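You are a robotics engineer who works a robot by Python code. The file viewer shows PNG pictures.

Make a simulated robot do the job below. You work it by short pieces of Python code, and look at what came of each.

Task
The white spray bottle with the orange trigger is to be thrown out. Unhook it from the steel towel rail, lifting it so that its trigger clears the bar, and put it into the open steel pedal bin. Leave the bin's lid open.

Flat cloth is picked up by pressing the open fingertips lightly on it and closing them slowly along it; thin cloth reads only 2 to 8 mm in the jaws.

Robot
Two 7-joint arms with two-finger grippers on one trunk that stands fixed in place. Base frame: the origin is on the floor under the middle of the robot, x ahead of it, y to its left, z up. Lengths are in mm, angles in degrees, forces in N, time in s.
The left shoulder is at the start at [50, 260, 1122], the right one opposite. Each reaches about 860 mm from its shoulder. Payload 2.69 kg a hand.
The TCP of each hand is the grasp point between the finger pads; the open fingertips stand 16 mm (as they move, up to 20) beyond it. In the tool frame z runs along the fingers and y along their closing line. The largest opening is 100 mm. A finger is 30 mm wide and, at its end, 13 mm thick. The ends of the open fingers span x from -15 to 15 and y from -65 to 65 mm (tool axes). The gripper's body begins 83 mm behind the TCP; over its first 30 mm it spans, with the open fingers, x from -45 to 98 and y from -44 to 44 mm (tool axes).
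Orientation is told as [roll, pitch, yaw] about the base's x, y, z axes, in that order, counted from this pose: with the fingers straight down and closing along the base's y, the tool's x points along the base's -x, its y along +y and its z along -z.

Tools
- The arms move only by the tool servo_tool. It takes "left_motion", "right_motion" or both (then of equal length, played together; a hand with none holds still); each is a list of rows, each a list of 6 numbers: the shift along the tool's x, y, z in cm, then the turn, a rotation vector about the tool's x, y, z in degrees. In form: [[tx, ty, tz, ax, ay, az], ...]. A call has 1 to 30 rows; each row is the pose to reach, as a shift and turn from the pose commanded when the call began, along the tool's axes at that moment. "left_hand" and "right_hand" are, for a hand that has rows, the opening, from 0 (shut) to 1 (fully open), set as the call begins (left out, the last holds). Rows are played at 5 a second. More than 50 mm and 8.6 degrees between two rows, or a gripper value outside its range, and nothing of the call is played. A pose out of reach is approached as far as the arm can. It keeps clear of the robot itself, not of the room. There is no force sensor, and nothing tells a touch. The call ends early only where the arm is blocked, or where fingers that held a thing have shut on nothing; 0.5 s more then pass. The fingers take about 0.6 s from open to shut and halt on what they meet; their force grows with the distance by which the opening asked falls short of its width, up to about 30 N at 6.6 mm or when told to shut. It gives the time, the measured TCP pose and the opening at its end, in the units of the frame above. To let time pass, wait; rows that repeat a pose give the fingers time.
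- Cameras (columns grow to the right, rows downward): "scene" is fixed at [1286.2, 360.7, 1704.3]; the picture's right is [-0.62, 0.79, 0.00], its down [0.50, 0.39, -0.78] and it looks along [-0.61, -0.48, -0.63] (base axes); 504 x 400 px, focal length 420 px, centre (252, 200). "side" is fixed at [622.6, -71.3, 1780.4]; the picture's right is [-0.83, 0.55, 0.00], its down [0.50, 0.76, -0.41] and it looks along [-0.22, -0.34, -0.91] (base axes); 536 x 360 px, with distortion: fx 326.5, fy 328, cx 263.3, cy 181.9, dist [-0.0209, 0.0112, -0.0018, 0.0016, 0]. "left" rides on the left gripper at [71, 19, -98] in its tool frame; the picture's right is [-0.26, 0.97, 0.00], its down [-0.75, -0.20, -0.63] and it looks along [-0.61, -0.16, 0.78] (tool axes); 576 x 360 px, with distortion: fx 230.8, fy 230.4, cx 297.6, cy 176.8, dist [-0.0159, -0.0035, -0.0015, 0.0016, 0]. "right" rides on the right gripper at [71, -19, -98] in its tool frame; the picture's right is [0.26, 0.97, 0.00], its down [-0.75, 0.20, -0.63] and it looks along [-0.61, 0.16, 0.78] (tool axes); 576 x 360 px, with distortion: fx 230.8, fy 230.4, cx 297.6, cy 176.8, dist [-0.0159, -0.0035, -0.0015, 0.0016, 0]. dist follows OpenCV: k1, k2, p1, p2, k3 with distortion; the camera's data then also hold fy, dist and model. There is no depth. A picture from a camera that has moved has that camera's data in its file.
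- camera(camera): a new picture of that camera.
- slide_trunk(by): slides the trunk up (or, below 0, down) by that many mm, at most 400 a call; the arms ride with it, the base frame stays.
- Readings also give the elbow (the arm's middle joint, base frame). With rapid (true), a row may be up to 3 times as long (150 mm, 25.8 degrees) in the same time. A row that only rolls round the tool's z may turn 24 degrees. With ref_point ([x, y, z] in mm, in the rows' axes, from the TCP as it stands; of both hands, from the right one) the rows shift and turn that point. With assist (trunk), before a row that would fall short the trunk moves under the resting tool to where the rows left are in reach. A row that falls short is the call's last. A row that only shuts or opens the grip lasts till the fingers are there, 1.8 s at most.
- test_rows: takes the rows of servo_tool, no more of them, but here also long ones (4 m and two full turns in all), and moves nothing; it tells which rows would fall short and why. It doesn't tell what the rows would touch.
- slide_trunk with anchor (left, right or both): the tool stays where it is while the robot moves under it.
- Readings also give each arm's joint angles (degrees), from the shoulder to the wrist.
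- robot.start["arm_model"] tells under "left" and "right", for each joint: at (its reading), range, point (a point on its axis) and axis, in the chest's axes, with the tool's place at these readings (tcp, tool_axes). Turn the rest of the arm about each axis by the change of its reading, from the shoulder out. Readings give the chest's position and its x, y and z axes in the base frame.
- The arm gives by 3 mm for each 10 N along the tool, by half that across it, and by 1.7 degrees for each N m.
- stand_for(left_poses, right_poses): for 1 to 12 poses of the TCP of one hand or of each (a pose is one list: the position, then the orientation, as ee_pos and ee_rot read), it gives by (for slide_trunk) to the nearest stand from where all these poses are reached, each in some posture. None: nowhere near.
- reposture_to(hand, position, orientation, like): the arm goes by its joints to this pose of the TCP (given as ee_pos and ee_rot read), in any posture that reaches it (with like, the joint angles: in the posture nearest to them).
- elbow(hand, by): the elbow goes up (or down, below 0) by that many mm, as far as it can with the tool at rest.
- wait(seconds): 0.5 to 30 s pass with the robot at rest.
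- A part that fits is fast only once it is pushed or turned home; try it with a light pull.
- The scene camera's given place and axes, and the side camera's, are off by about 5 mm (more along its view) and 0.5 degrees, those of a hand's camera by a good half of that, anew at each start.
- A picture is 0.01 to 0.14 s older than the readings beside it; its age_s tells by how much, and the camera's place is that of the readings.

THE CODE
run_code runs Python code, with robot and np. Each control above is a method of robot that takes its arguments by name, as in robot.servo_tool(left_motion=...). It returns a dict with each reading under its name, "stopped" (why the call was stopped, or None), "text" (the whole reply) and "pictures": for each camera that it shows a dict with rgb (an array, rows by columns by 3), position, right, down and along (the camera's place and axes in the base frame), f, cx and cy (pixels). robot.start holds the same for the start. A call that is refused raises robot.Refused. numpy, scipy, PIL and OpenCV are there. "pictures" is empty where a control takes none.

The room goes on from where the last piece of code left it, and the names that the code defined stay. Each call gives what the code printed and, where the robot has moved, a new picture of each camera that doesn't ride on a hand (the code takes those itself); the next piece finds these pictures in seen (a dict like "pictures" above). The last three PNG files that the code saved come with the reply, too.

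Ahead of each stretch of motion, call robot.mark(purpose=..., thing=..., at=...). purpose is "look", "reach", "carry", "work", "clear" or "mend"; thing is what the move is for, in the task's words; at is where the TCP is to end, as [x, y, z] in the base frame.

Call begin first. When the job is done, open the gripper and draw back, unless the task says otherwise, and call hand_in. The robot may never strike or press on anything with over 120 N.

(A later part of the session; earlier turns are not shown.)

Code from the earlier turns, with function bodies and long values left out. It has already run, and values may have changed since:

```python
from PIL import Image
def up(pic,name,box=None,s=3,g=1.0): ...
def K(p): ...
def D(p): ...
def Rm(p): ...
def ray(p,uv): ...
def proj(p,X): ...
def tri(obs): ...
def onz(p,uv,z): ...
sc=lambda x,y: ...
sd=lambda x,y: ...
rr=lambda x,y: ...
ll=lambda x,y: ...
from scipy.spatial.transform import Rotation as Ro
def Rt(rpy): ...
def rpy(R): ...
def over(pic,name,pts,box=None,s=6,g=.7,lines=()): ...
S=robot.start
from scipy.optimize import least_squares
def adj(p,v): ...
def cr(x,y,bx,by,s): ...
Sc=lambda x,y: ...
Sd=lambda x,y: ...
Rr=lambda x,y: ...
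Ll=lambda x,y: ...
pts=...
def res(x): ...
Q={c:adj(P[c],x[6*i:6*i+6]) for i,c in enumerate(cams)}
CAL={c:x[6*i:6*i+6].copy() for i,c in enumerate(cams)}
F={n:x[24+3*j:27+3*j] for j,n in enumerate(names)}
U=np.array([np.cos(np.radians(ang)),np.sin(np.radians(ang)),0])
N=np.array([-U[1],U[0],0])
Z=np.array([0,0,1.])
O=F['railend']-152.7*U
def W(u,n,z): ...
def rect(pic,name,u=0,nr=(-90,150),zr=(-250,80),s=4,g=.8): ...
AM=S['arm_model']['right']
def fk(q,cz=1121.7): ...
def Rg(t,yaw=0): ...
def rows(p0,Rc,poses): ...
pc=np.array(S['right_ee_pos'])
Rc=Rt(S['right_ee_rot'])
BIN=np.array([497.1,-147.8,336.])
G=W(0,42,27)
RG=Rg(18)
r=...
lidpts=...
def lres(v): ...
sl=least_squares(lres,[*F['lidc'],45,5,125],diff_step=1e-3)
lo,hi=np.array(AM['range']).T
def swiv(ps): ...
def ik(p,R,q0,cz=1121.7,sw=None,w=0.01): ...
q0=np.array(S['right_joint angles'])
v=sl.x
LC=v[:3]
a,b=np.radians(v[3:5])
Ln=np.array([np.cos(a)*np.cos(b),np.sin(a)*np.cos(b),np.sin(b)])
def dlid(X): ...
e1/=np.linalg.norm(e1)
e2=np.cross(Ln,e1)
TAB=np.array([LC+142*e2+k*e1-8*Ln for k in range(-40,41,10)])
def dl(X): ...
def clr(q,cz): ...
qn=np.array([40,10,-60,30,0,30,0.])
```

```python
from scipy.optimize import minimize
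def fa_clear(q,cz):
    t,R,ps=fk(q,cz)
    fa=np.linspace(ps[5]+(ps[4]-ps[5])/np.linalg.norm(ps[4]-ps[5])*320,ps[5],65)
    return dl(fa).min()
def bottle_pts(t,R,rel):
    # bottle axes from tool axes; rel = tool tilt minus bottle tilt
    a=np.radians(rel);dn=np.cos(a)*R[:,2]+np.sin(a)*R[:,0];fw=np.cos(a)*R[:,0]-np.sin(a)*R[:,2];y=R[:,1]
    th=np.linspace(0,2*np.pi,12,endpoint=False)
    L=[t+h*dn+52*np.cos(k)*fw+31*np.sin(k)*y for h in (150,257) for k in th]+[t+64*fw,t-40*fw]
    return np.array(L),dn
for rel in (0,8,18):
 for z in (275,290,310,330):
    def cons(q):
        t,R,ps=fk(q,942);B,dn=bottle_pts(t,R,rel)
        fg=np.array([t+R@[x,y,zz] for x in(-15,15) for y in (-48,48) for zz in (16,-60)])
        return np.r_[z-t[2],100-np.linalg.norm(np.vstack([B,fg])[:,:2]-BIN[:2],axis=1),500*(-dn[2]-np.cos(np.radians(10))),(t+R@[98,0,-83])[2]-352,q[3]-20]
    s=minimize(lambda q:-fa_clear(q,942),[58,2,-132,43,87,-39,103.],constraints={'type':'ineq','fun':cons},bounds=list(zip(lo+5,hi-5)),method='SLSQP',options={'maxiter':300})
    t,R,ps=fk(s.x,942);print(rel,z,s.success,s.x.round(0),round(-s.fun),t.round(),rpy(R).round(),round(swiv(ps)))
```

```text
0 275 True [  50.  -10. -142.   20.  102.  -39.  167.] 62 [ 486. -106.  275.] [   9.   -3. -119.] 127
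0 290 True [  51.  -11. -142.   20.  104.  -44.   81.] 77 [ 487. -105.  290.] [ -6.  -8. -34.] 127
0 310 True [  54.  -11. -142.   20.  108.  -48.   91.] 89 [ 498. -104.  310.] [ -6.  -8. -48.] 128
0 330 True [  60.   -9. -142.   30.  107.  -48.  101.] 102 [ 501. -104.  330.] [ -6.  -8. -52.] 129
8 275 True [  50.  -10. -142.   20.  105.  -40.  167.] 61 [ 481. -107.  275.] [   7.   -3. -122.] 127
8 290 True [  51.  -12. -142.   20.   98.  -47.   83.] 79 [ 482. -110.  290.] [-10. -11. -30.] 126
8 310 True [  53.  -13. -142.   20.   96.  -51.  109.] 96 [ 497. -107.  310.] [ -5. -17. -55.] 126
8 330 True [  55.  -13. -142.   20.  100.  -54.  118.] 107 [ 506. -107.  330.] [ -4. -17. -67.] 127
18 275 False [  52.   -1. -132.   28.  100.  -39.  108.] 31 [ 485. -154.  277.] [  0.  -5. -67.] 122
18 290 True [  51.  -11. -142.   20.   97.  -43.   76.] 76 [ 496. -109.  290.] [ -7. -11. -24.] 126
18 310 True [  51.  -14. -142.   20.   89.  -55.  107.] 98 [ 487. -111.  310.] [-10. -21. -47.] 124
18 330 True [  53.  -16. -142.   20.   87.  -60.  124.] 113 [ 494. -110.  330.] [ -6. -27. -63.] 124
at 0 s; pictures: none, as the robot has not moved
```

```python
RG=Rg(21);G=W(0,43,31)
qg,e=ik(G,RG,q0,sw=90);print(qg,e)
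P1=G+65*Z+110*N;R1=Rg(12)
q1,e=ik(P1,R1,qg,sw=92);print(q1,e)
Rb=Rt([-7,-13,-42])
Ltcp=np.array(S['left_ee_pos'])
for zz,sw in ((860,115),(950,115),(760,120)):
    q2,e=ik(np.array([495,-112,zz]),Rb,np.array([100,20,-135,80,-60,60,-100.]),sw=sw);print(q2,e)
    for k in np.linspace(0,1,11):
        q=q1+(q2-q1)*k;t,R,ps=fk(q);B,dn=bottle_pts(t,R,9)
        print(round(k,1),t.round(),'tilt',np.degrees(np.arccos(-dn[2])).round(),'n min',((np.vstack([B,ps])-O)@N).min().round(),'lid',dl(B).min().round(),'wrist',ps[5].round(),'toL',np.linalg.norm(np.linspace(ps[3],ps[5],20)-Ltcp,axis=1).min().round())
```

```text
[  -0.21  108.78   22.33   97.78  -85.45   96.73 -124.19] 0.0020611188757782557
[  12.25  117.32   20.48  102.88  -64.99  107.88 -116.88] 0.0010545084460918761
[ 102.52   16.48 -116.98   93.34  -87.53   78.33  -62.85] 0.0028579215408672497
0.0 [ 339. -483. 1215.] tilt 3.0 n min 88.0 lid 394.0 wrist [ 309. -453. 1415.] toL 438.0
0.1 [ 348. -514. 1154.] tilt 9.0 n min 84.0 lid 339.0 wrist [ 318. -519. 1357.] toL 483.0
0.2 [ 369. -514. 1087.] tilt 19.0 n min 73.0 lid 273.0 wrist [ 342. -552. 1287.] toL 504.0
0.3 [ 399. -482. 1025.] tilt 27.0 n min 75.0 lid 206.0 wrist [ 380. -547. 1218.] toL 500.0
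0.4 [ 432. -425.  974.] tilt 32.0 n min 73.0 lid 131.0 wrist [ 426. -508. 1161.] toL 472.0
0.5 [ 459. -351.  938.] tilt 35.0 n min 90.0 lid 95.0 wrist [ 469. -441. 1122.] toL 425.0
0.6 [ 476. -272.  913.] tilt 34.0 n min 128.0 lid 101.0 wrist [ 500. -355. 1100.] toL 367.0
0.7 [ 481. -200.  896.] tilt 29.0 n min 174.0 lid 114.0 wrist [ 513. -263. 1088.] toL 307.0
0.8 [ 480. -146.  880.] tilt 21.0 n min 192.0 lid 112.0 wrist [ 509. -178. 1080.] toL 258.0
0.9 [ 481. -116.  866.] tilt 11.0 n min 208.0 lid 104.0 wrist [ 494. -109. 1071.] toL 228.0
1.0 [ 495. -112.  860.] tilt 8.0 n min 231.0 lid 101.0 wrist [ 478.  -63. 1058.] toL 201.0
[ 111.25   18.2  -112.47   94.24  -79.72   85.38  -66.27] 0.002390477098648588
0.0 [ 339. -483. 1215.] tilt 3.0 n min 88.0 lid 394.0 wrist [ 309. -453. 1415.] toL 438.0
0.1 [ 344. -511. 1161.] tilt 10.0 n min 88.0 lid 344.0 wrist [ 313. -517. 1363.] toL 484.0
0.2 [ 363. -509. 1103.] tilt 19.0 n min 79.0 lid 286.0 wrist [ 334. -550. 1302.] toL 504.0
0.3 [ 393. -478. 1051.] tilt 28.0 n min 81.0 lid 226.0 wrist [ 371. -547. 1242.] toL 499.0
0.4 [ 427. -423. 1012.] tilt 33.0 n min 78.0 lid 166.0 wrist [ 417. -511. 1196.] toL 468.0
0.5 [ 456. -352.  987.] tilt 36.0 n min 91.0 lid 146.0 wrist [ 461. -447. 1168.] toL 418.0
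0.6 [ 475. -276.  973.] tilt 35.0 n min 125.0 lid 152.0 wrist [ 494. -364. 1157.] toL 353.0
0.7 [ 482. -205.  965.] tilt 30.0 n min 170.0 lid 158.0 wrist [ 510. -274. 1156.] toL 282.0
0.8 [ 482. -151.  958.] tilt 21.0 n min 190.0 lid 155.0 wrist [ 508. -188. 1158.] toL 218.0
0.9 [ 484. -119.  951.] tilt 11.0 n min 208.0 lid 144.0 wrist [ 494. -115. 1155.] toL 172.0
1.0 [ 495. -112.  950.] tilt 8.0 n min 231.0 lid 141.0 wrist [ 478.  -63. 1148.] toL 141.0
[  94.73   11.38 -125.78   87.16  -92.04   67.69  -60.65] 0.003405180925879658
0.0 [ 339. -483. 1215.] tilt 3.0 n min 88.0 lid 394.0 wrist [ 309. -453. 1415.] toL 438.0
0.1 [ 353. -518. 1145.] tilt 10.0 n min 79.0 lid 331.0 wrist [ 324. -525. 1348.] toL 486.0
0.2 [ 377. -518. 1066.] tilt 20.0 n min 64.0 lid 256.0 wrist [ 353. -559. 1265.] toL 511.0
0.3 [ 409. -484.  990.] tilt 28.0 n min 65.0 lid 176.0 wrist [ 394. -553. 1183.] toL 510.0
0.4 [ 440. -422.  926.] tilt 33.0 n min 63.0 lid 86.0 wrist [ 440. -508. 1112.] toL 486.0
0.5 [ 464. -341.  877.] tilt 36.0 n min 87.0 lid 50.0 wrist [ 481. -433. 1060.] toL 445.0
0.6 [ 475. -258.  840.] tilt 35.0 n min 132.0 lid 70.0 wrist [ 508. -341. 1025.] toL 397.0
0.7 [ 475. -184.  812.] tilt 30.0 n min 182.0 lid 86.0 wrist [ 516. -246. 1003.] toL 352.0
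0.8 [ 471. -133.  787.] tilt 22.0 n min 201.0 lid 90.0 wrist [ 508. -163.  987.] toL 320.0
0.9 [ 474. -109.  768.] tilt 12.0 n min 219.0 lid 87.0 wrist [ 491. -100.  972.] toL 292.0
1.0 [ 495. -112.  760.] tilt 8.0 n min 231.0 lid 94.0 wrist [478. -63. 958.] toL 255.0
at 0 s; pictures: none, as the robot has not moved
```

```python
from scipy.interpolate import PchipInterpolator
def path(p0,Rc,wps,n):
    ps=np.array([p0]+[w[0] for w in wps]);rv=np.array([np.zeros(3)]+[Ro.from_matrix(Rc.T@w[1]).as_rotvec() for w in wps])
    d=np.r_[0,np.cumsum(np.linalg.norm(np.diff(ps,axis=0),axis=1)+100*np.linalg.norm(np.diff(rv,axis=0),axis=1))];d/=d[-1]
    f=PchipInterpolator(d,np.c_[ps,rv]);k=np.arange(1,n+1)/n;s=.35*k+.65*(3*k**2-2*k**3)
    return [(v[:3],Rc@Ro.from_rotvec(v[3:]).as_matrix()) for v in f(s)]
def go(wps,n,hand=None,test=False):
    global pc,Rc,last
    rw=rows(pc,Rc,path(pc,Rc,wps,n))
    t=robot.test_rows(right_motion=rw);print('TEST',t['text'])
    if test or 'fall short' in t['text'] and 'row' in str(t.get('right hand would fall short','')): return None
    kw={} if hand is None else {'right_hand':hand}
    last=robot.servo_tool(right_motion=rw,**kw);print(last['text'],last['stopped'])
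    pc,Rc=np.array(wps[-1][0],float),wps[-1][1];return last
PRE=G-62*RG[:,2]
robot.mark(purpose='reach',thing='white spray bottle with the orange trigger',at=G.round().tolist())
r=go([(PRE,RG)],10,hand=0.65)
def snap(c):
    return adj(robot.camera(camera=c)['pictures'][c],CAL[c])
H1=snap('right')
feat=[F[k] for k in ('nozzle','trig','toprear','railend','rose')]
over(H1,'a.png',feat+[G],s=2.5,lines=[np.linspace(W(-200,0,0),W(152,0,0),20),np.linspace(W(0,20.5,49.3),W(0,87,37),5)])
```

```text
TEST every row is in reach
time_s: 2.5
left_ee_pos: [373.3, -49.1, 1257.8]
left_ee_rot: [0.0, -0.1, 0.2]
left_opening: 100.2
left_joint angles: [130.6, -0.6, -81.0, 67.6, -53.4, 110.6, -101.5]
left_elbow: [299.8, 234.8, 1338.1]
right_ee_pos: [403.2, -545.5, 1205.6]
right_ee_rot: [-0.1, -20.9, -44.5]
right_opening: 65.2
right_joint angles: [8.1, 125.7, 8.7, 94.6, -69.1, 89.7, -128.3]
right_elbow: [42.4, -525.0, 1317.3]
right joints allow a turn about the tool's z of: [310.0, -40.0]
trunk travel left (down, up): [-180.0, 143.0]
chest position: [-0.2, -0.1, 1121.7]
chest axes: [[1.0, 0.0, -0.0002], [0.0, 1.0, -0.0001], [0.0002, 0.0001, 1.0]] None
at 2 s; pictures: scene, side, a.png
```

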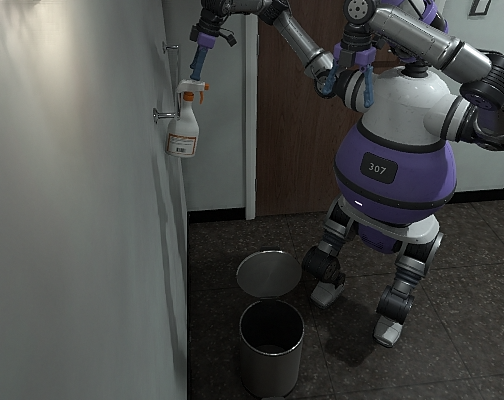

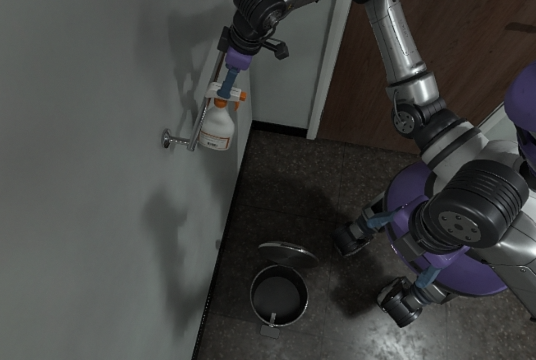

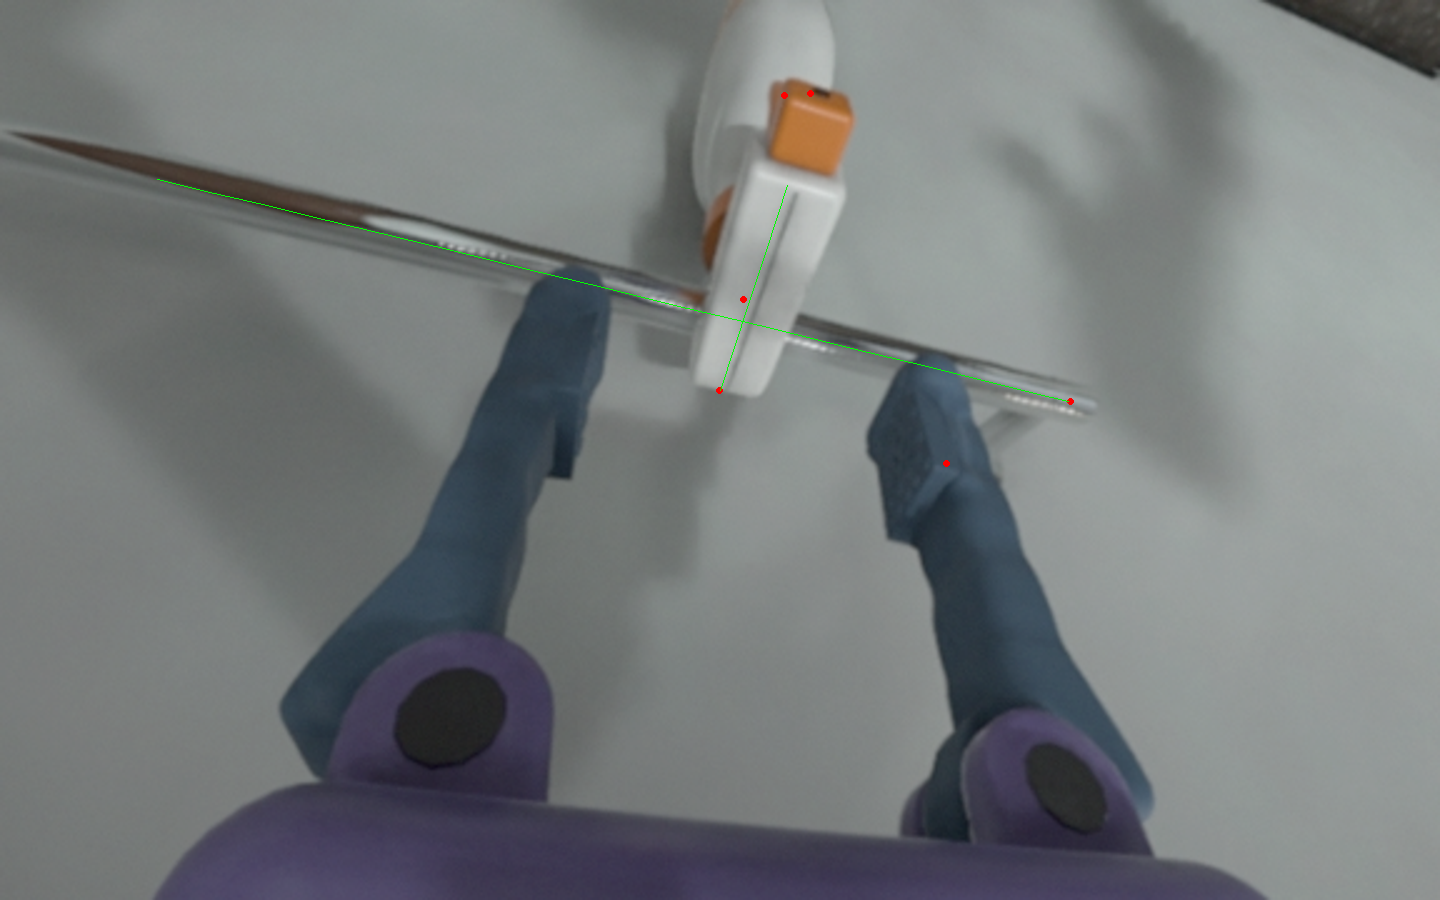

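```python
pm=np.array(last['right_ee_pos']);Rmm=Rt(last['right_ee_rot'])
def tray(pic,x,y,s=2.5):
    o,d=ray(pic,cr(x,y,0,0,s));return Rmm.T@(o-pm),Rmm.T@d
for a,b,xx in (((451,717),(1066,787),20),((572,478),(890,540),-13),((580,266),(932,354),13)):
    o,d=tray(H1,*a);A=o+d*(xx-o[0])/d[0];o,d=tray(H1,*b);B=o+d*(xx-o[0])/d[0];print(A,B,(A+B)/2)
UNZ=np.array([U,N,Z])
X,e=tri([(H1,cr(821,93,0,0,2.5))]+[(Q[c],uv) for c,uv in pts['nozzle']]);print(UNZ@(X-O),e)
for uv,z in (((796,193),37),((728,392),49.3),((821,93),23)):
    X=onz(H1,cr(*uv,0,0,2.5),O[2]+z);print(UNZ@(X-O),'tool',Rmm.T@(X-pm))
print('tcp',UNZ@(pm-O),'cmd',UNZ@(pc-O))
rect(adj(seen['scene'],CAL['scene']),'a.png',zr=(-120,200))
```

```text
[ 20.   -30.21 -77.83] [ 20.    28.96 -77.55] [ 20.    -0.62 -77.69]
[-13.   -32.52 -13.91] [-13.    37.36 -14.39] [-13.     2.42 -14.15]
[ 13.   -42.47  28.11] [13.   46.02 27.67] [13.    1.77 27.89]
[  0.82 100.63  23.53] [[-2.9, 1.0], [0.3, 0.1], [0.1, 0.3], [0.2, 0.9]]
[ 2.42 85.73 37.  ] tool [38.53  2.12 38.41]
[ 2.2  20.79 49.3 ] tool [-26.53   1.88  50.08]
[  2.25 101.34  23.  ] tool [58.1   1.98 45.92]
tcp [ 0.38 63.44 86.63] cmd [ 0.   65.22 88.88]
at 2 s; pictures: a.png
```

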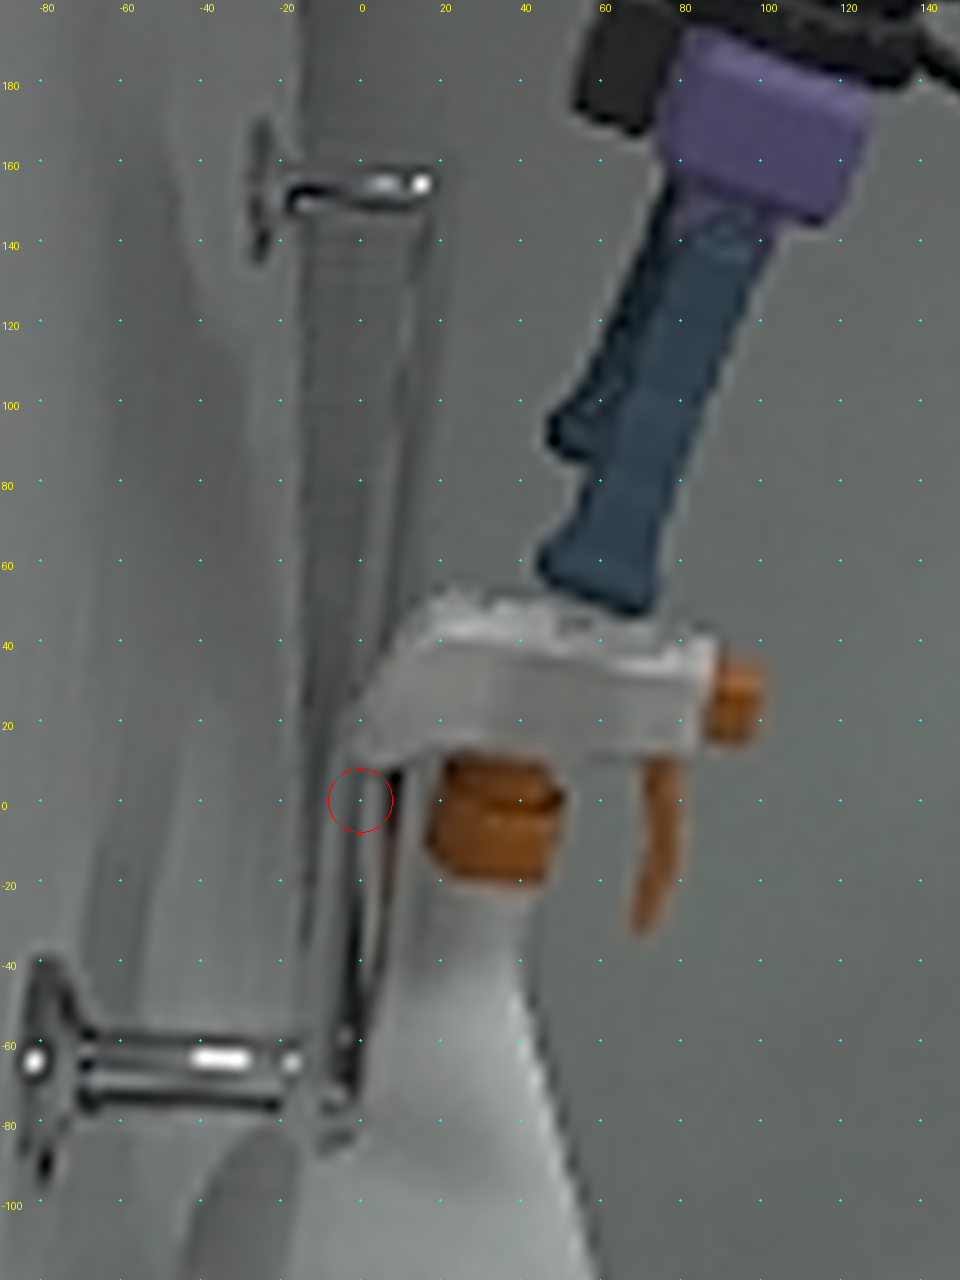

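```python
G=W(0.8,42,30.5)
robot.mark(purpose='reach',thing='white spray bottle with the orange trigger',at=G.round().tolist())
r=go([(G,RG)],5)
print(UNZ@(np.array(last['right_ee_pos'])-O))
H2=snap('right')
if not last['stopped'] and np.linalg.norm(np.array(last['right_ee_pos'])-G)<4:
    last=robot.servo_tool(right_motion=[[0]*6],right_hand=0);print(last['text'])
H3=snap('right')
Image.fromarray(np.vstack([H2['rgb'],H3['rgb']])).resize((1152,1440),Image.BICUBIC).save('a.png')
rect(snap('scene'),'b.png',zr=(-250,120),s=3.5)
```

```text
TEST every row is in reach
time_s: 3.9
left_ee_pos: [373.1, -49.2, 1257.9]
left_ee_rot: [0.0, -0.1, 0.2]
left_opening: 100.2
left_joint angles: [130.6, -0.6, -80.9, 67.6, -53.4, 110.6, -101.5]
left_elbow: [299.8, 234.8, 1338.1]
right_ee_pos: [419.2, -561.4, 1148.1]
right_ee_rot: [0.0, -21.0, -44.4]
right_opening: 65.2
right_joint angles: [6.1, 121.1, 4.8, 97.3, -74.5, 83.8, -126.8]
right_elbow: [52.5, -543.0, 1293.1]
right joints allow a turn about the tool's z of: [310.0, -40.0]
trunk travel left (down, up): [-180.0, 143.0]
chest position: [-0.3, -0.1, 1121.8]
chest axes: [[1.0, 0.0, 0.0], [0.0, 1.0, 0.0001], [0.0, -0.0001, 1.0]] None
[ 0.27 40.88 29.13]
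time_s: 4.9
left_ee_pos: [373.1, -49.1, 1257.9]
left_ee_rot: [0.0, -0.1, 0.2]
left_opening: 100.2
left_joint angles: [130.6, -0.6, -80.9, 67.5, -53.4, 110.6, -101.5]
left_elbow: [299.8, 234.8, 1338.1]
right_ee_pos: [418.2, -560.7, 1149.6]
right_ee_rot: [0.0, -21.0, -44.4]
right_opening: 24.0
right_joint angles: [6.1, 121.1, 4.9, 97.3, -74.4, 83.9, -126.8]
right_elbow: [52.5, -543.0, 1293.1]
right joints allow a turn about the tool's z of: [310.0, -40.0]
trunk travel left (down, up): [-180.0, 143.0]
chest position: [-0.3, -0.1, 1121.7]
chest axes: [[1.0, 0.0, -0.0001], [0.0, 1.0, 0.0], [0.0001, 0.0, 1.0]]
at 5 s; pictures: scene, side, a.png, b.png
```

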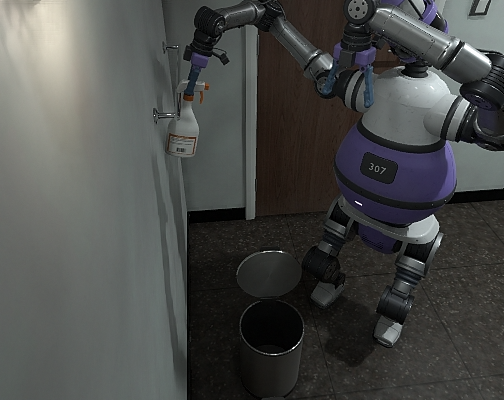

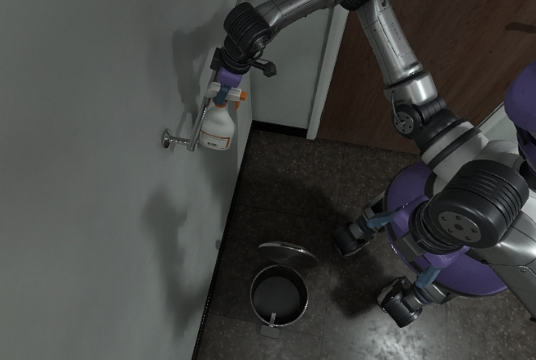

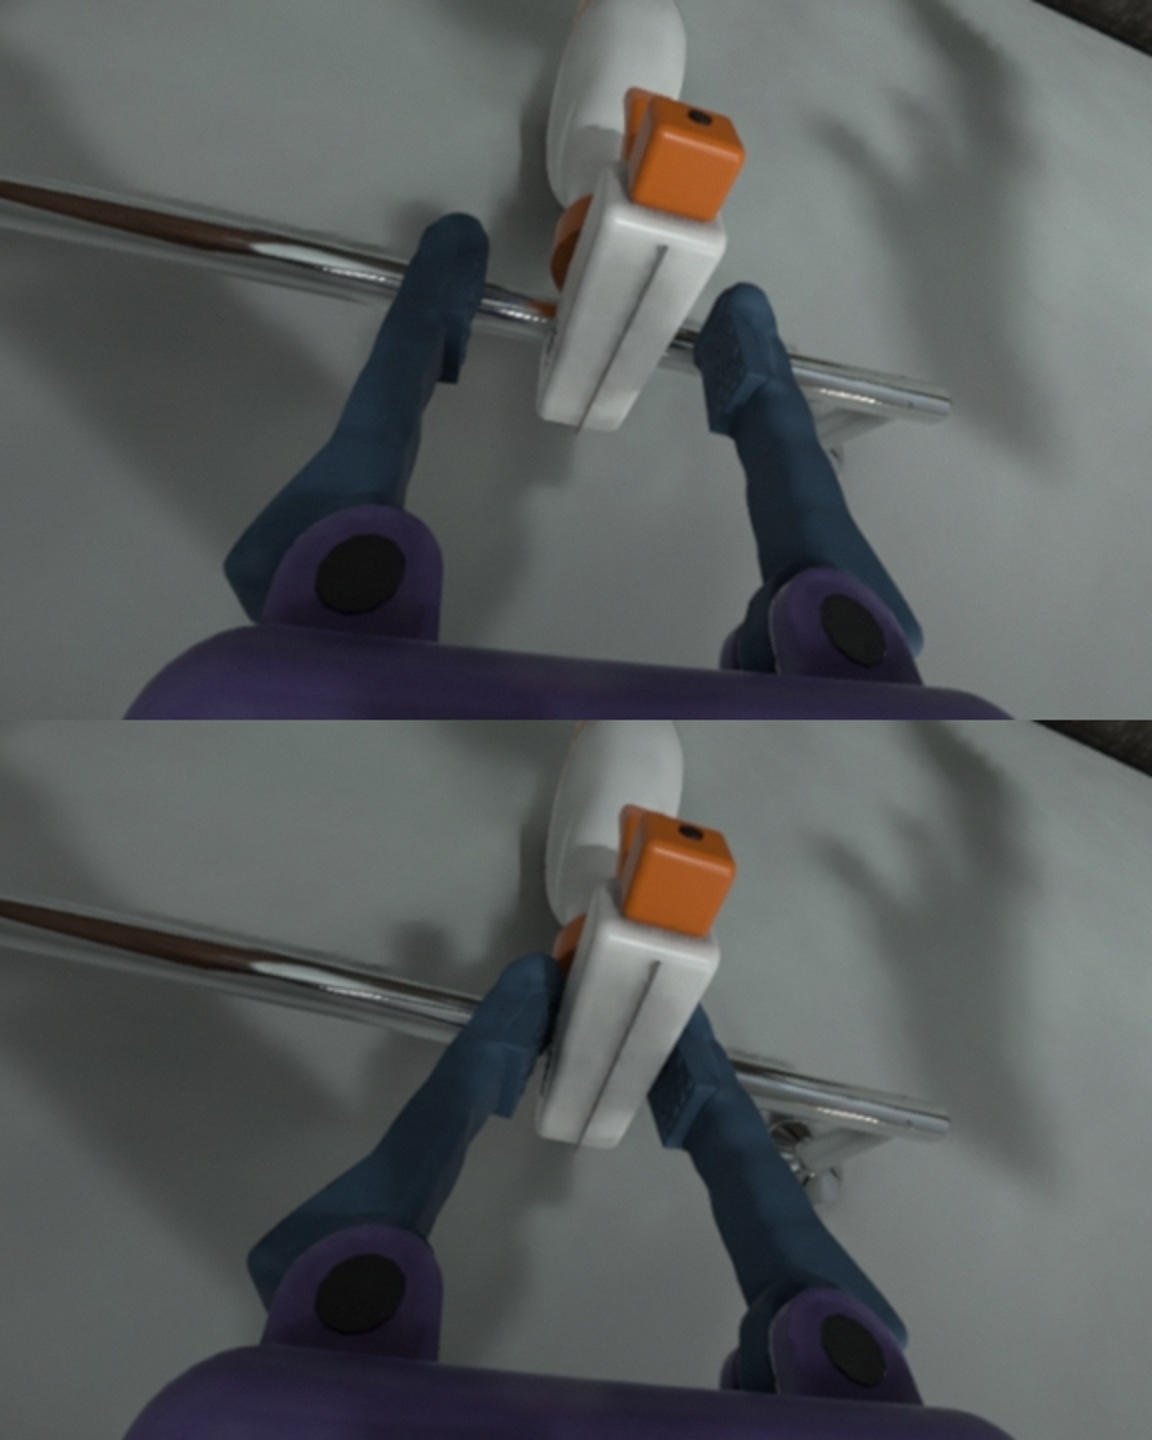

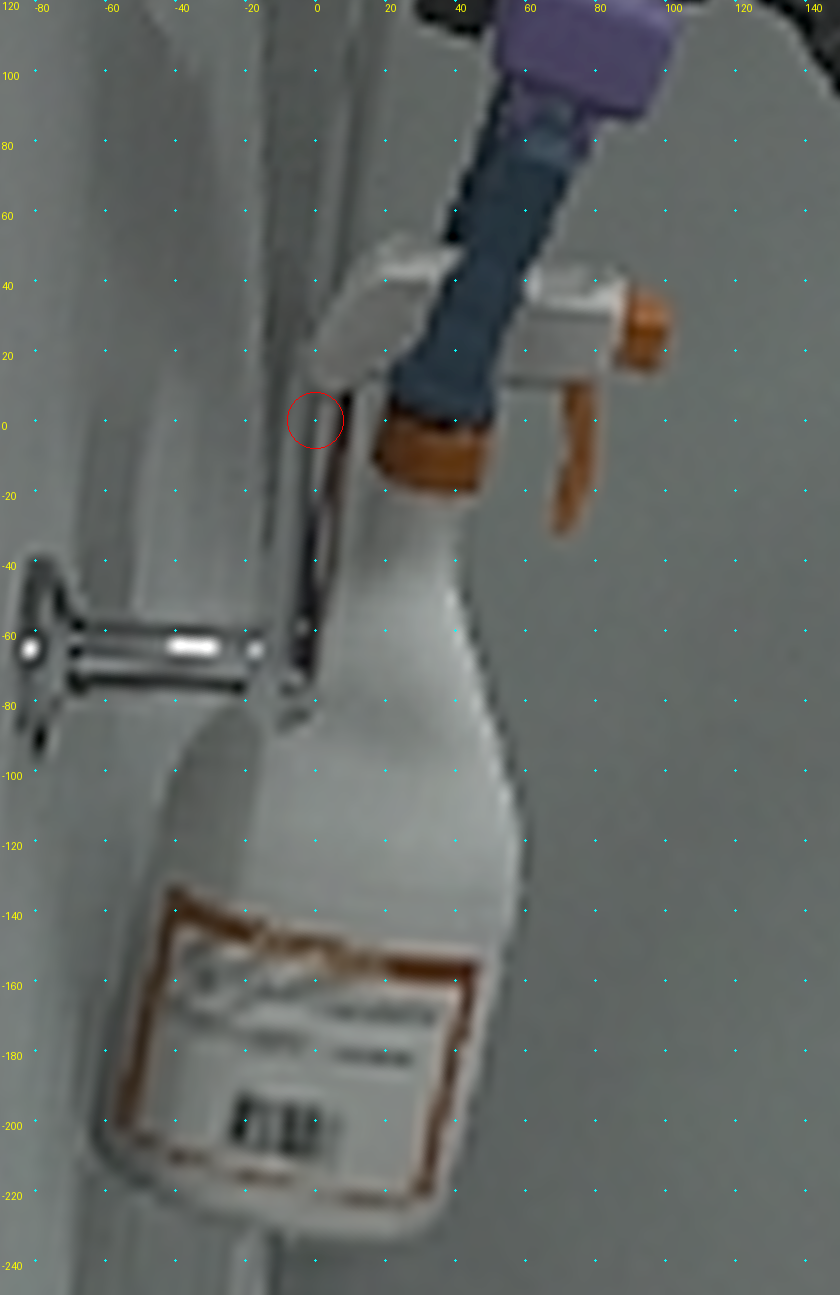

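```python
P1=G+64*Z+120*N;R1=Rg(10)
robot.mark(purpose='carry',thing='white spray bottle with the orange trigger',at=P1.round().tolist())
r=go([(G+24*Z+3*N,Rg(20)),(G+56*Z+24*N,Rg(15)),(P1,R1)],11)
H4=snap('right')
Image.fromarray(np.vstack([H3['rgb'],H4['rgb']])).resize((864,1080),Image.BICUBIC).save('a.png')
rect(snap('scene'),'b.png',nr=(-80,260),zr=(-200,180),s=3)
```

```text
TEST every row is in reach
time_s: 7.5
left_ee_pos: [373.3, -49.1, 1258.5]
left_ee_rot: [0.1, -0.1, 0.2]
left_opening: 100.2
left_joint angles: [130.6, -0.6, -80.9, 67.5, -53.4, 110.6, -101.5]
left_elbow: [299.8, 234.8, 1338.1]
right_ee_pos: [333.6, -478.5, 1214.2]
right_ee_rot: [0.1, -10.2, -44.5]
right_opening: 24.0
right_joint angles: [17.4, 126.6, 8.4, 103.4, -56.7, 100.1, -121.2]
right_elbow: [9.7, -521.2, 1316.8]
right joints allow a turn about the tool's z of: [300.0, -60.0]
trunk travel left (down, up): [-180.0, 143.0]
chest position: [-0.0, -0.6, 1121.6]
chest axes: [[1.0, 0.0, -0.0004], [0.0, 1.0, 0.0006], [0.0004, -0.0006, 1.0]] None
at 8 s; pictures: scene, side, a.png, b.png
```

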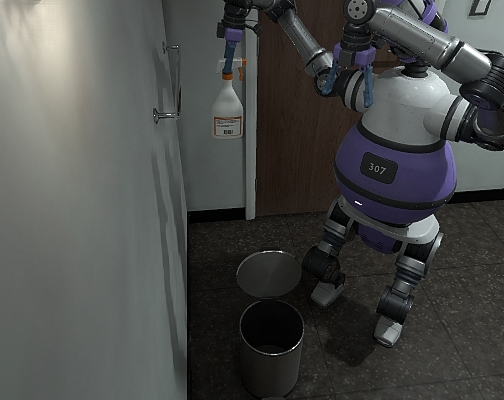

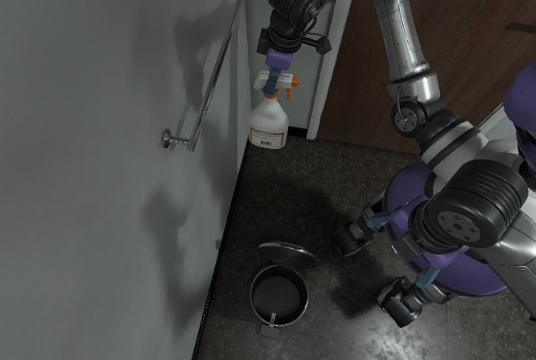

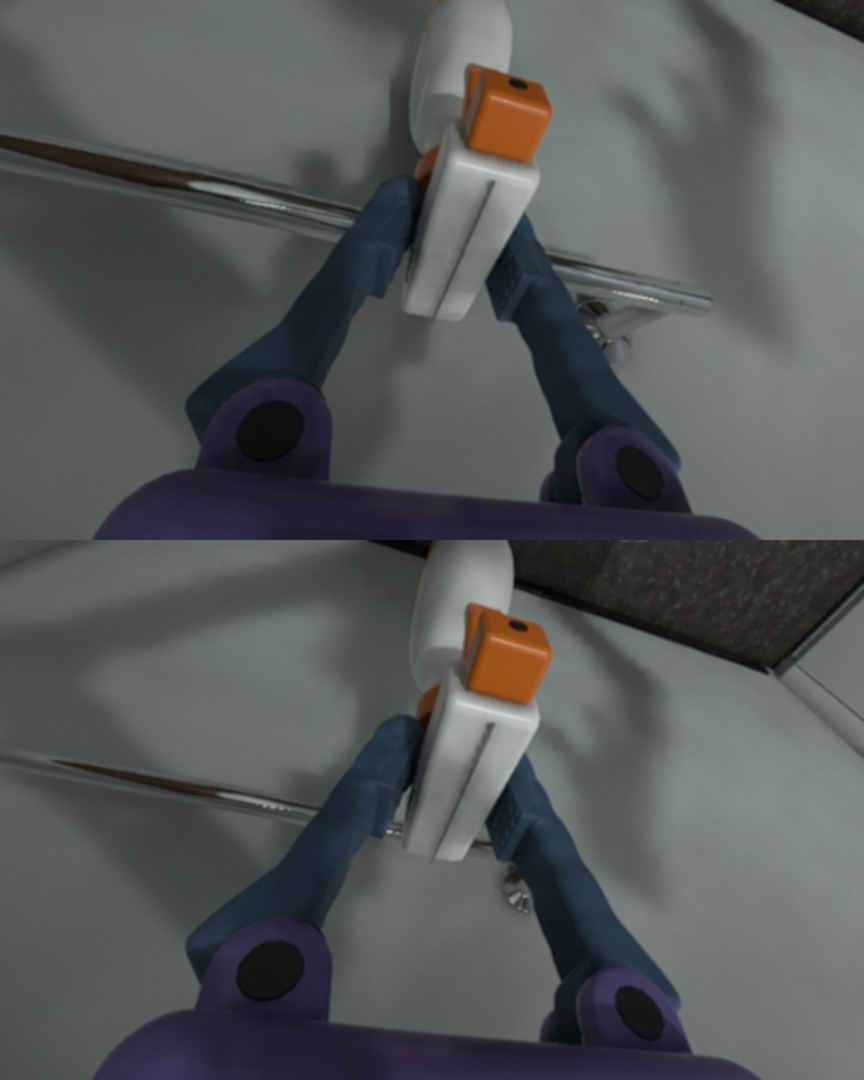

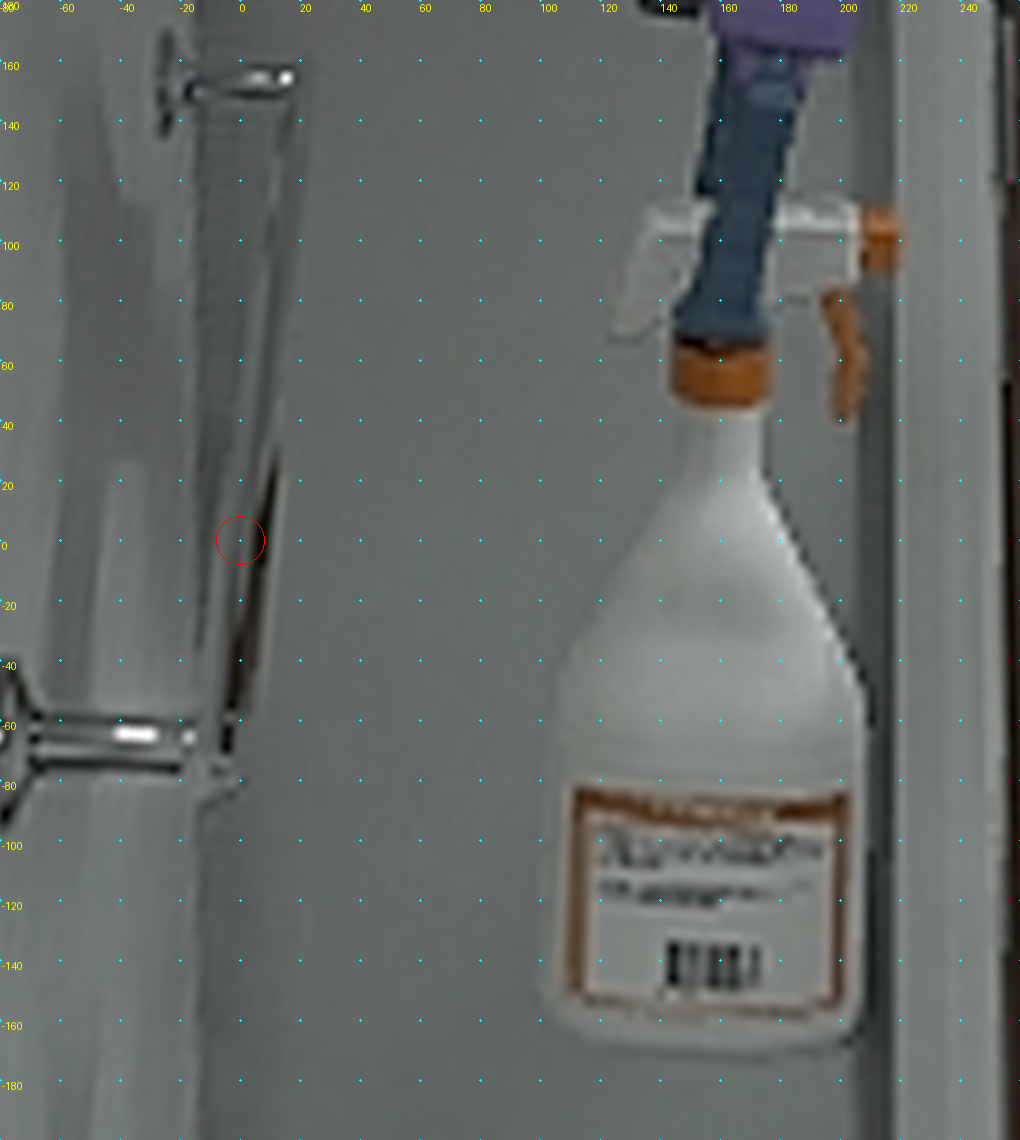

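```python
def jac(q,cz):
    t,R,_=fk(q,cz);J=[]
    for i in range(7):
        d=np.zeros(7);d[i]=.01;t2,R2,_=fk(q+d,cz);J.append(np.r_[t2-t,200*Ro.from_matrix(R2@R.T).as_rotvec()]/.01)
    return np.array(J).T
def track(q,poses,cz):
    out=[];q=np.array(q,float)
    for p,R in poses:
        for _ in range(4):
            t,Rq,_=fk(q,cz);e=np.r_[p-t,200*Ro.from_matrix(R@Rq.T).as_rotvec()]
            q=np.clip(q+np.linalg.pinv(jac(q,cz))@e,lo,hi)
        out.append(q.copy())
    return out
print(track(q0,path(np.array(S['right_ee_pos']),Rt(S['right_ee_rot']),[(PRE,RG)],30),1121.7)[-1],'actual [8.1, 125.7, 8.7, 94.6, -69.1, 89.7, -128.3]')
q1=np.array(last['right_joint angles'])
Rb=Rt([-5,-13,-42]);PE=np.array([490,-108,295.])
B,dn=bottle_pts(PE,Rb,9);print('bottle radial',np.linalg.norm(B[:,:2]-BIN[:2],axis=1).max(),np.degrees(np.arccos(-dn[2])))
for sw in (115,125,135):
    q2,e=ik(np.r_[PE[:2],860],Rb,np.array([100,20,-135,80,-60,60,-100.]),sw=sw);print(sw,q2,e)
    qs=track(q2,path(np.r_[PE[:2],680],Rb,[(PE,Rb)],30),942)
    for q in qs[14::5]:print('  ',fk(q,942)[0].round(),q.round(),round(swiv(fk(q,942)[2])),fa_clear(q,942).round())
    for k in np.linspace(0,1,11):
        q=q1+(q2-q1)*k;t,R,ps=fk(q);B,dn=bottle_pts(t,R,9)
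        print('     ',round(k,1),t.round(),'tilt',np.degrees(np.arccos(-dn[2])).round(),'n min',((np.vstack([B,ps])-O)@N).min().round(),'lid',dl(B).min().round(),'elb',ps[3].round(),'toL',np.linalg.norm(np.linspace(ps[3],ps[5],20)-(Ltcp+[0,-60,-16]),axis=1).min().round())
```

```text
[   5.22  118.62   18.34   94.66  -75.63   96.92 -125.94] actual [8.1, 125.7, 8.7, 94.6, -69.1, 89.7, -128.3]
bottle radial 99.13226322045875 6.330746008583168
115 [ 103.     17.14 -117.08   95.75  -88.74   76.55  -60.99] 0.0031123156637096073
   [ 490. -108.  488.] [  82.    9. -127.   79. -102.   62.  -59.] 116 179.0
   [ 490. -108.  405.] [  71.    4. -129.   64. -104.   56.  -62.] 116 127.0
   [ 490. -108.  336.] [  60.   -2. -129.   45. -103.   51.  -70.] 114 85.0
   [ 490. -108.  295.] [  51.   -8. -127.   25. -100.   48.  -82.] 111 69.0
      0.0 [ 332. -477. 1213.] tilt 1.0 n min 105.0 lid 390.0 elb [   9. -523. 1318.] toL 390.0
      0.1 [ 338. -513. 1155.] tilt 11.0 n min 93.0 lid 340.0 elb [   6. -558. 1258.] toL 434.0
      0.2 [ 358. -517. 1088.] tilt 20.0 n min 78.0 lid 277.0 elb [  21. -581. 1197.] toL 454.0
      0.3 [ 387. -490. 1025.] tilt 28.0 n min 79.0 lid 210.0 elb [  55. -590. 1142.] toL 450.0
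      0.4 [ 421. -435.  972.] tilt 33.0 n min 75.0 lid 133.0 elb [ 102. -586. 1100.] toL 423.0
      0.5 [ 450. -364.  934.] tilt 35.0 n min 89.0 lid 90.0 elb [ 158. -569. 1073.] toL 378.0
      0.6 [ 469. -285.  909.] tilt 34.0 n min 125.0 lid 93.0 elb [ 217. -539. 1065.] toL 322.0
      0.7 [ 476. -213.  891.] tilt 29.0 n min 172.0 lid 106.0 elb [ 273. -500. 1075.] toL 267.0
      0.8 [ 477. -155.  877.] tilt 21.0 n min 189.0 lid 108.0 elb [ 318. -452. 1102.] toL 224.0
      0.9 [ 479. -120.  865.] tilt 10.0 n min 205.0 lid 105.0 elb [ 350. -398. 1140.] toL 191.0
      1.0 [ 490. -108.  860.] tilt 6.0 n min 235.0 lid 108.0 elb [ 364. -340. 1185.] toL 157.0
125 [ 109.45   13.34 -125.59   95.75  -81.97   69.07  -61.62] 0.00313210663068968
   [ 490. -108.  488.] [  87.    5. -135.   79.  -95.   56.  -58.] 127 188.0
   [ 490. -108.  405.] [  75.    1. -137.   64.  -97.   51.  -61.] 126 139.0
   [ 490. -108.  336.] [  63.   -4. -138.   45.  -95.   48.  -70.] 124 96.0
   [ 490. -108.  295.] [  52.   -9. -135.   25.  -92.   46.  -82.] 119 75.0
      0.0 [ 332. -477. 1213.] tilt 1.0 n min 105.0 lid 390.0 elb [   9. -523. 1318.] toL 390.0
      0.1 [ 340. -511. 1153.] tilt 12.0 n min 94.0 lid 336.0 elb [   5. -559. 1255.] toL 436.0
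      0.2 [ 362. -511. 1084.] tilt 23.0 n min 80.0 lid 271.0 elb [  22. -582. 1192.] toL 456.0
      0.3 [ 395. -476. 1021.] tilt 31.0 n min 80.0 lid 197.0 elb [  59. -590. 1137.] toL 448.0
      0.4 [ 430. -413.  972.] tilt 37.0 n min 76.0 lid 129.0 elb [ 110. -584. 1096.] toL 416.0
      0.5 [ 458. -334.  937.] tilt 39.0 n min 95.0 lid 116.0 elb [ 170. -564. 1073.] toL 366.0
      0.6 [ 472. -251.  914.] tilt 38.0 n min 137.0 lid 130.0 elb [ 231. -532. 1071.] toL 307.0
      0.7 [ 474. -178.  896.] tilt 33.0 n min 176.0 lid 143.0 elb [ 286. -489. 1089.] toL 252.0
      0.8 [ 470. -127.  879.] tilt 23.0 n min 192.0 lid 134.0 elb [ 329. -438. 1124.] toL 212.0
      0.9 [ 472. -104.  864.] tilt 11.0 n min 214.0 lid 116.0 elb [ 354. -381. 1169.] toL 178.0
      1.0 [ 490. -108.  860.] tilt 6.0 n min 238.0 lid 108.0 elb [ 360. -320. 1219.] toL 139.0
135 [ 115.17    8.7  -133.51   95.75  -74.69   61.72  -63.29] 0.0031007047286549893
   [ 490. -108.  488.] [  91.    0. -143.   79.  -87.   49.  -58.] 137 195.0
   [ 490. -108.  405.] [  78.   -3. -146.   64.  -88.   46.  -61.] 136 149.0
   [ 490. -108.  336.] [  65.   -7. -146.   45.  -87.   44.  -69.] 133 107.0
   [ 490. -108.  295.] [  53.  -11. -143.   25.  -84.   44.  -82.] 128 82.0
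      0.0 [ 332. -477. 1213.] tilt 1.0 n min 105.0 lid 390.0 elb [   9. -523. 1318.] toL 390.0
      0.1 [ 342. -509. 1150.] tilt 13.0 n min 94.0 lid 332.0 elb [   5. -560. 1252.] toL 438.0
      0.2 [ 367. -503. 1080.] tilt 25.0 n min 82.0 lid 267.0 elb [  24. -583. 1187.] toL 456.0
      0.3 [ 403. -460. 1018.] tilt 35.0 n min 79.0 lid 186.0 elb [  64. -590. 1131.] toL 445.0
      0.4 [ 439. -388.  972.] tilt 41.0 n min 78.0 lid 141.0 elb [ 120. -582. 1091.] toL 408.0
      0.5 [ 463. -300.  941.] tilt 44.0 n min 103.0 lid 150.0 elb [ 184. -558. 1073.] toL 352.0
      0.6 [ 472. -213.  920.] tilt 42.0 n min 152.0 lid 174.0 elb [ 247. -522. 1078.] toL 291.0
      0.7 [ 467. -142.  901.] tilt 36.0 n min 182.0 lid 181.0 elb [ 300. -475. 1103.] toL 238.0
      0.8 [460. -98. 880.] tilt 26.0 n min 198.0 lid 159.0 elb [ 338. -420. 1145.] toL 199.0
      0.9 [464. -87. 862.] tilt 13.0 n min 227.0 lid 123.0 elb [ 357. -359. 1196.] toL 163.0
      1.0 [ 490. -108.  860.] tilt 6.0 n min 238.0 lid 108.0 elb [ 353. -296. 1249.] toL 118.0
at 8 s; pictures: none, as the robot has not moved
```

```python
PA=np.r_[PE[:2],830.]
q2,e=ik(PA,Rb,np.array([100,20,-135,80,-60,60,-100.]),sw=128);print(q2)
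RAIL=np.linspace(W(-450,0,0),W(155,0,0),120)
def evalj(qa,qb):
    m=[]
    for k in np.linspace(0,1,21):
        q=qa+(qb-qa)*k;t,R,ps=fk(q);B,dn=bottle_pts(t,R,9);arm=np.vstack([np.linspace(ps[3],ps[5],20),np.linspace(ps[5],t,10),t+R@[98,-19,-110]])
        m.append([np.linalg.norm(arm[:,None]-RAIL,axis=2).min(),((B-O)@N).min(),dl(B).min(),np.linalg.norm(arm[:,None]-np.linspace(Ltcp+[0,-60,-16],Ltcp+[0,-40,250],10),axis=2).min(),np.linalg.norm(B[:,:2],axis=1).min(),-np.degrees(np.arccos(-dn[2]))])
    return np.min(m,axis=0).round()
print('rail, wall n, lid, left, belly, tilt');print(evalj(q1,q2))
for p in ([340,-400,1150],[350,-350,1080],[380,-330,1030],[400,-280,980]):
    p=np.array(p,float)
    print(p,robot.test_rows(right_motion=rows(pc,Rc,path(pc,Rc,[(p,R1)],10)))['text'])
    qa=track(q1,path(pc,Rc,[(p,R1)],15),1121.7)[-1];print('  ',qa.round(),round(swiv(fk(qa)[2])),evalj(qa,q2))
    for sw in (115,135):
        qb,e=ik(p,R1,qa,sw=sw);print('  ',qb.round(),sw,evalj(qb,q2))
```

```text
[ 107.87   11.04 -129.43   94.49  -82.57   64.73  -60.61]
rail, wall n, lid, left, belly, tilt
[ 76.  77. 104. 149. 363. -40.]
[ 340. -400. 1150.] every row is in reach
   [  12.  129.   12.  118.  -55.   88. -107.] 115 [116. 124. 103. 149. 343. -44.]
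   [  12.  129.   12.  118.  -55.   88. -107.] 115 [116. 124. 103. 149. 343. -44.]
   [  14.  145.   -1.  118.  -43.   75. -118.] 135 [106. 114. 100. 149. 346. -46.]
[ 350. -350. 1080.] every row is in reach
   [  1. 131.  15. 127. -58.  75. -96.] 124 [142. 148. 103. 149. 332. -46.]
   [ -3. 124.  23. 127. -63.  82. -91.] 115 [148. 154. 104. 149. 326. -46.]
   [   4.  141.    8.  127.  -52.   67. -102.] 135 [136. 139. 102. 149. 337. -47.]
[ 380. -330. 1030.] every row is in reach
   [-12. 136.  18. 127. -63.  65. -90.] 130 [141. 131.  83. 149. 332. -46.]
   [-21. 123.  32. 127. -71.  78. -84.] 115 [147. 141.  71. 149. 321. -46.]
   [-11. 139.  15. 127. -60.  62. -92.] 135 [139. 127.  85. 149. 335. -47.]
[ 400. -280.  980.] every row is in reach
   [-26. 145.  23. 126. -65.  55. -80.] 139 [137. 102.  62. 149. 340. -47.]
   [-42. 128.  47. 126. -79.  75. -73.] 115 [146. 125.  24. 149. 321. -46.]
   [-28. 142.  26. 126. -68.  58. -78.] 135 [139. 107.  55. 149. 337. -46.]
at 8 s; pictures: scene, side
```

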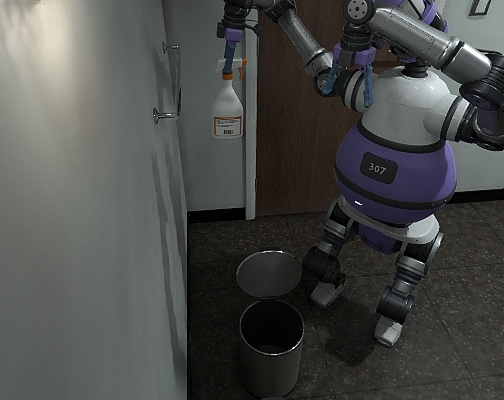

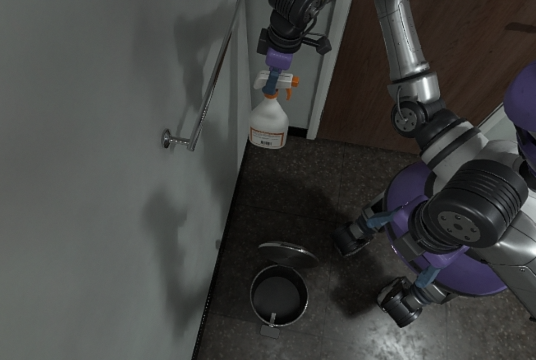

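```python
for p in ([350,-390,1060],[370,-350,1020],[390,-310,980]):
    p=np.array(p,float);Rw=Rt([-2,-11,-43])
    for a in (50,70,90):
        def f(q):
            t,Rq,ps=fk(q);return list(t-p)+list(3*np.degrees(Ro.from_matrix(Rw.T@Rq).as_rotvec()))+[q[0]-a]
        s=least_squares(f,(q1+q2)/2,bounds=(lo,hi));qm=s.x
        print(p,qm.round(),round(s.cost,2),evalj(q1,qm),evalj(qm,q2))
```

```text
[ 350. -390. 1060.] [ 59.  79. -28. 130. -86. 115. -92.] 189.78 [166. 105. 208. 273. 462.  -4.] [187. 148.  95. 149. 338. -19.]
[ 350. -390. 1060.] [ 75.  79. -45. 128. -85. 115. -90.] 53.79 [165. 105. 212. 264. 461.  -7.] [185. 149.  89. 145. 363. -14.]
[ 350. -390. 1060.] [ 90.  79. -61. 127. -83. 115. -89.] 0.4 [164. 105. 218. 255. 460.  -9.] [190. 149.  77. 142. 390.  -9.]
[ 370. -350. 1020.] [ 62.  70. -38. 130. -93. 115. -84.] 154.54 [158. 105. 156. 227. 446.  -6.] [189. 163.  89. 142. 336. -15.]
[ 370. -350. 1020.] [ 73.  70. -50. 129. -91. 115. -82.] 8.99 [158. 105. 161. 215. 446.  -8.] [185. 163.  80. 140. 354. -12.]
[ 370. -350. 1020.] [ 90.  72. -69. 129. -88. 110. -82.] 0.0 [157. 105. 164. 212. 445. -11.] [188. 163.  65. 143. 386.  -8.]
[ 390. -310.  980.] [  61.   61.  -45.  129. -100.  115.  -79.] 109.47 [150. 105. 108. 191. 435.  -8.] [193. 178.  72. 142. 337. -12.]
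[ 390. -310.  980.] [ 70.  61. -55. 128. -98. 114. -77.] 0.0 [150. 105. 113. 180. 434. -10.] [188. 177.  64. 140. 351. -10.]
[ 390. -310.  980.] [ 90.  65. -78. 128. -93. 104. -76.] 0.0 [149. 105. 113. 180. 434. -13.] [187. 177.  51. 148. 389.  -7.]
at 8 s; pictures: none, as the robot has not moved
```

```python
PA=np.r_[PE[:2],845.]
q2,e=ik(PA,Rb,q2,sw=128)
p=np.array([362,-360,1040.]);a=87
s=least_squares(f,(q1+q2)/2,bounds=(lo,hi));qm=s.x;print(qm,s.cost,evalj(q1,qm),evalj(qm,q2))
robot.mark(purpose='carry',thing='white spray bottle with the orange trigger',at=PA.round().tolist())
last=robot.reposture_to(hand='right',position=p.tolist(),orientation=rpy(Rw).tolist(),like=qm.tolist());print(last['text'],last['stopped'])
qa=np.array(last['right_joint angles']);ev=evalj(qa,q2);print(ev)
if not last['stopped'] and last['right_opening']>20 and np.abs(qa-qm).max()<15 and ev[2]>55:
    last=robot.reposture_to(hand='right',position=PA.tolist(),orientation=rpy(Rb).tolist(),like=q2.tolist());print(last['text'],last['stopped'])
    pc,Rc=PA.copy(),Rb
H5=snap('right');over(H5,'a.png',[],s=2)
```

```text
[ 87.    73.07 -61.69 128.34 -85.66 113.93 -83.24] 1.3940759117276867e-21 [161. 105. 187. 222. 447. -10.] [188. 162.  80. 131. 378.  -9.]
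time_s: 10.5
left_ee_pos: [373.4, -49.0, 1258.4]
left_ee_rot: [0.1, -0.1, 0.2]
left_opening: 100.2
left_joint angles: [130.8, -0.5, -81.4, 67.8, -53.1, 110.2, -101.6]
left_elbow: [298.4, 238.0, 1342.0]
right_ee_pos: [361.9, -359.5, 1039.2]
right_ee_rot: [-1.9, -10.7, -43.1]
right_opening: 24.0
right_joint angles: [84.5, 72.9, -59.2, 128.3, -85.9, 114.4, -83.2]
right_elbow: [162.3, -569.0, 1124.8]
trunk travel left (down, up): [-180.0, 143.0]
chest position: [1.1, -1.0, 1123.8]
chest axes: [[1.0, 0.0001, -0.0005], [-0.0001, 1.0, 0.0006], [0.0005, -0.0006, 1.0]] None
[187. 163.  81. 132. 373. -10.]
time_s: 13.2
left_ee_pos: [373.5, -48.8, 1258.3]
left_ee_rot: [0.1, -0.1, 0.2]
left_opening: 100.2
left_joint angles: [130.9, -0.5, -81.6, 67.7, -52.9, 110.1, -101.7]
left_elbow: [294.8, 237.4, 1341.1]
right_ee_pos: [490.4, -108.0, 844.2]
right_ee_rot: [-4.7, -12.6, -42.1]
right_opening: 24.0
right_joint angles: [108.3, 12.7, -127.2, 95.3, -82.8, 66.8, -61.0]
right_elbow: [363.5, -319.5, 1213.3]
trunk travel left (down, up): [-180.0, 143.0]
chest position: [1.2, -0.7, 1123.6]
chest axes: [[1.0, 0.0, -0.0007], [0.0, 1.0, 0.0002], [0.0007, -0.0002, 1.0]] None
at 13 s; pictures: scene, side, a.png
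```

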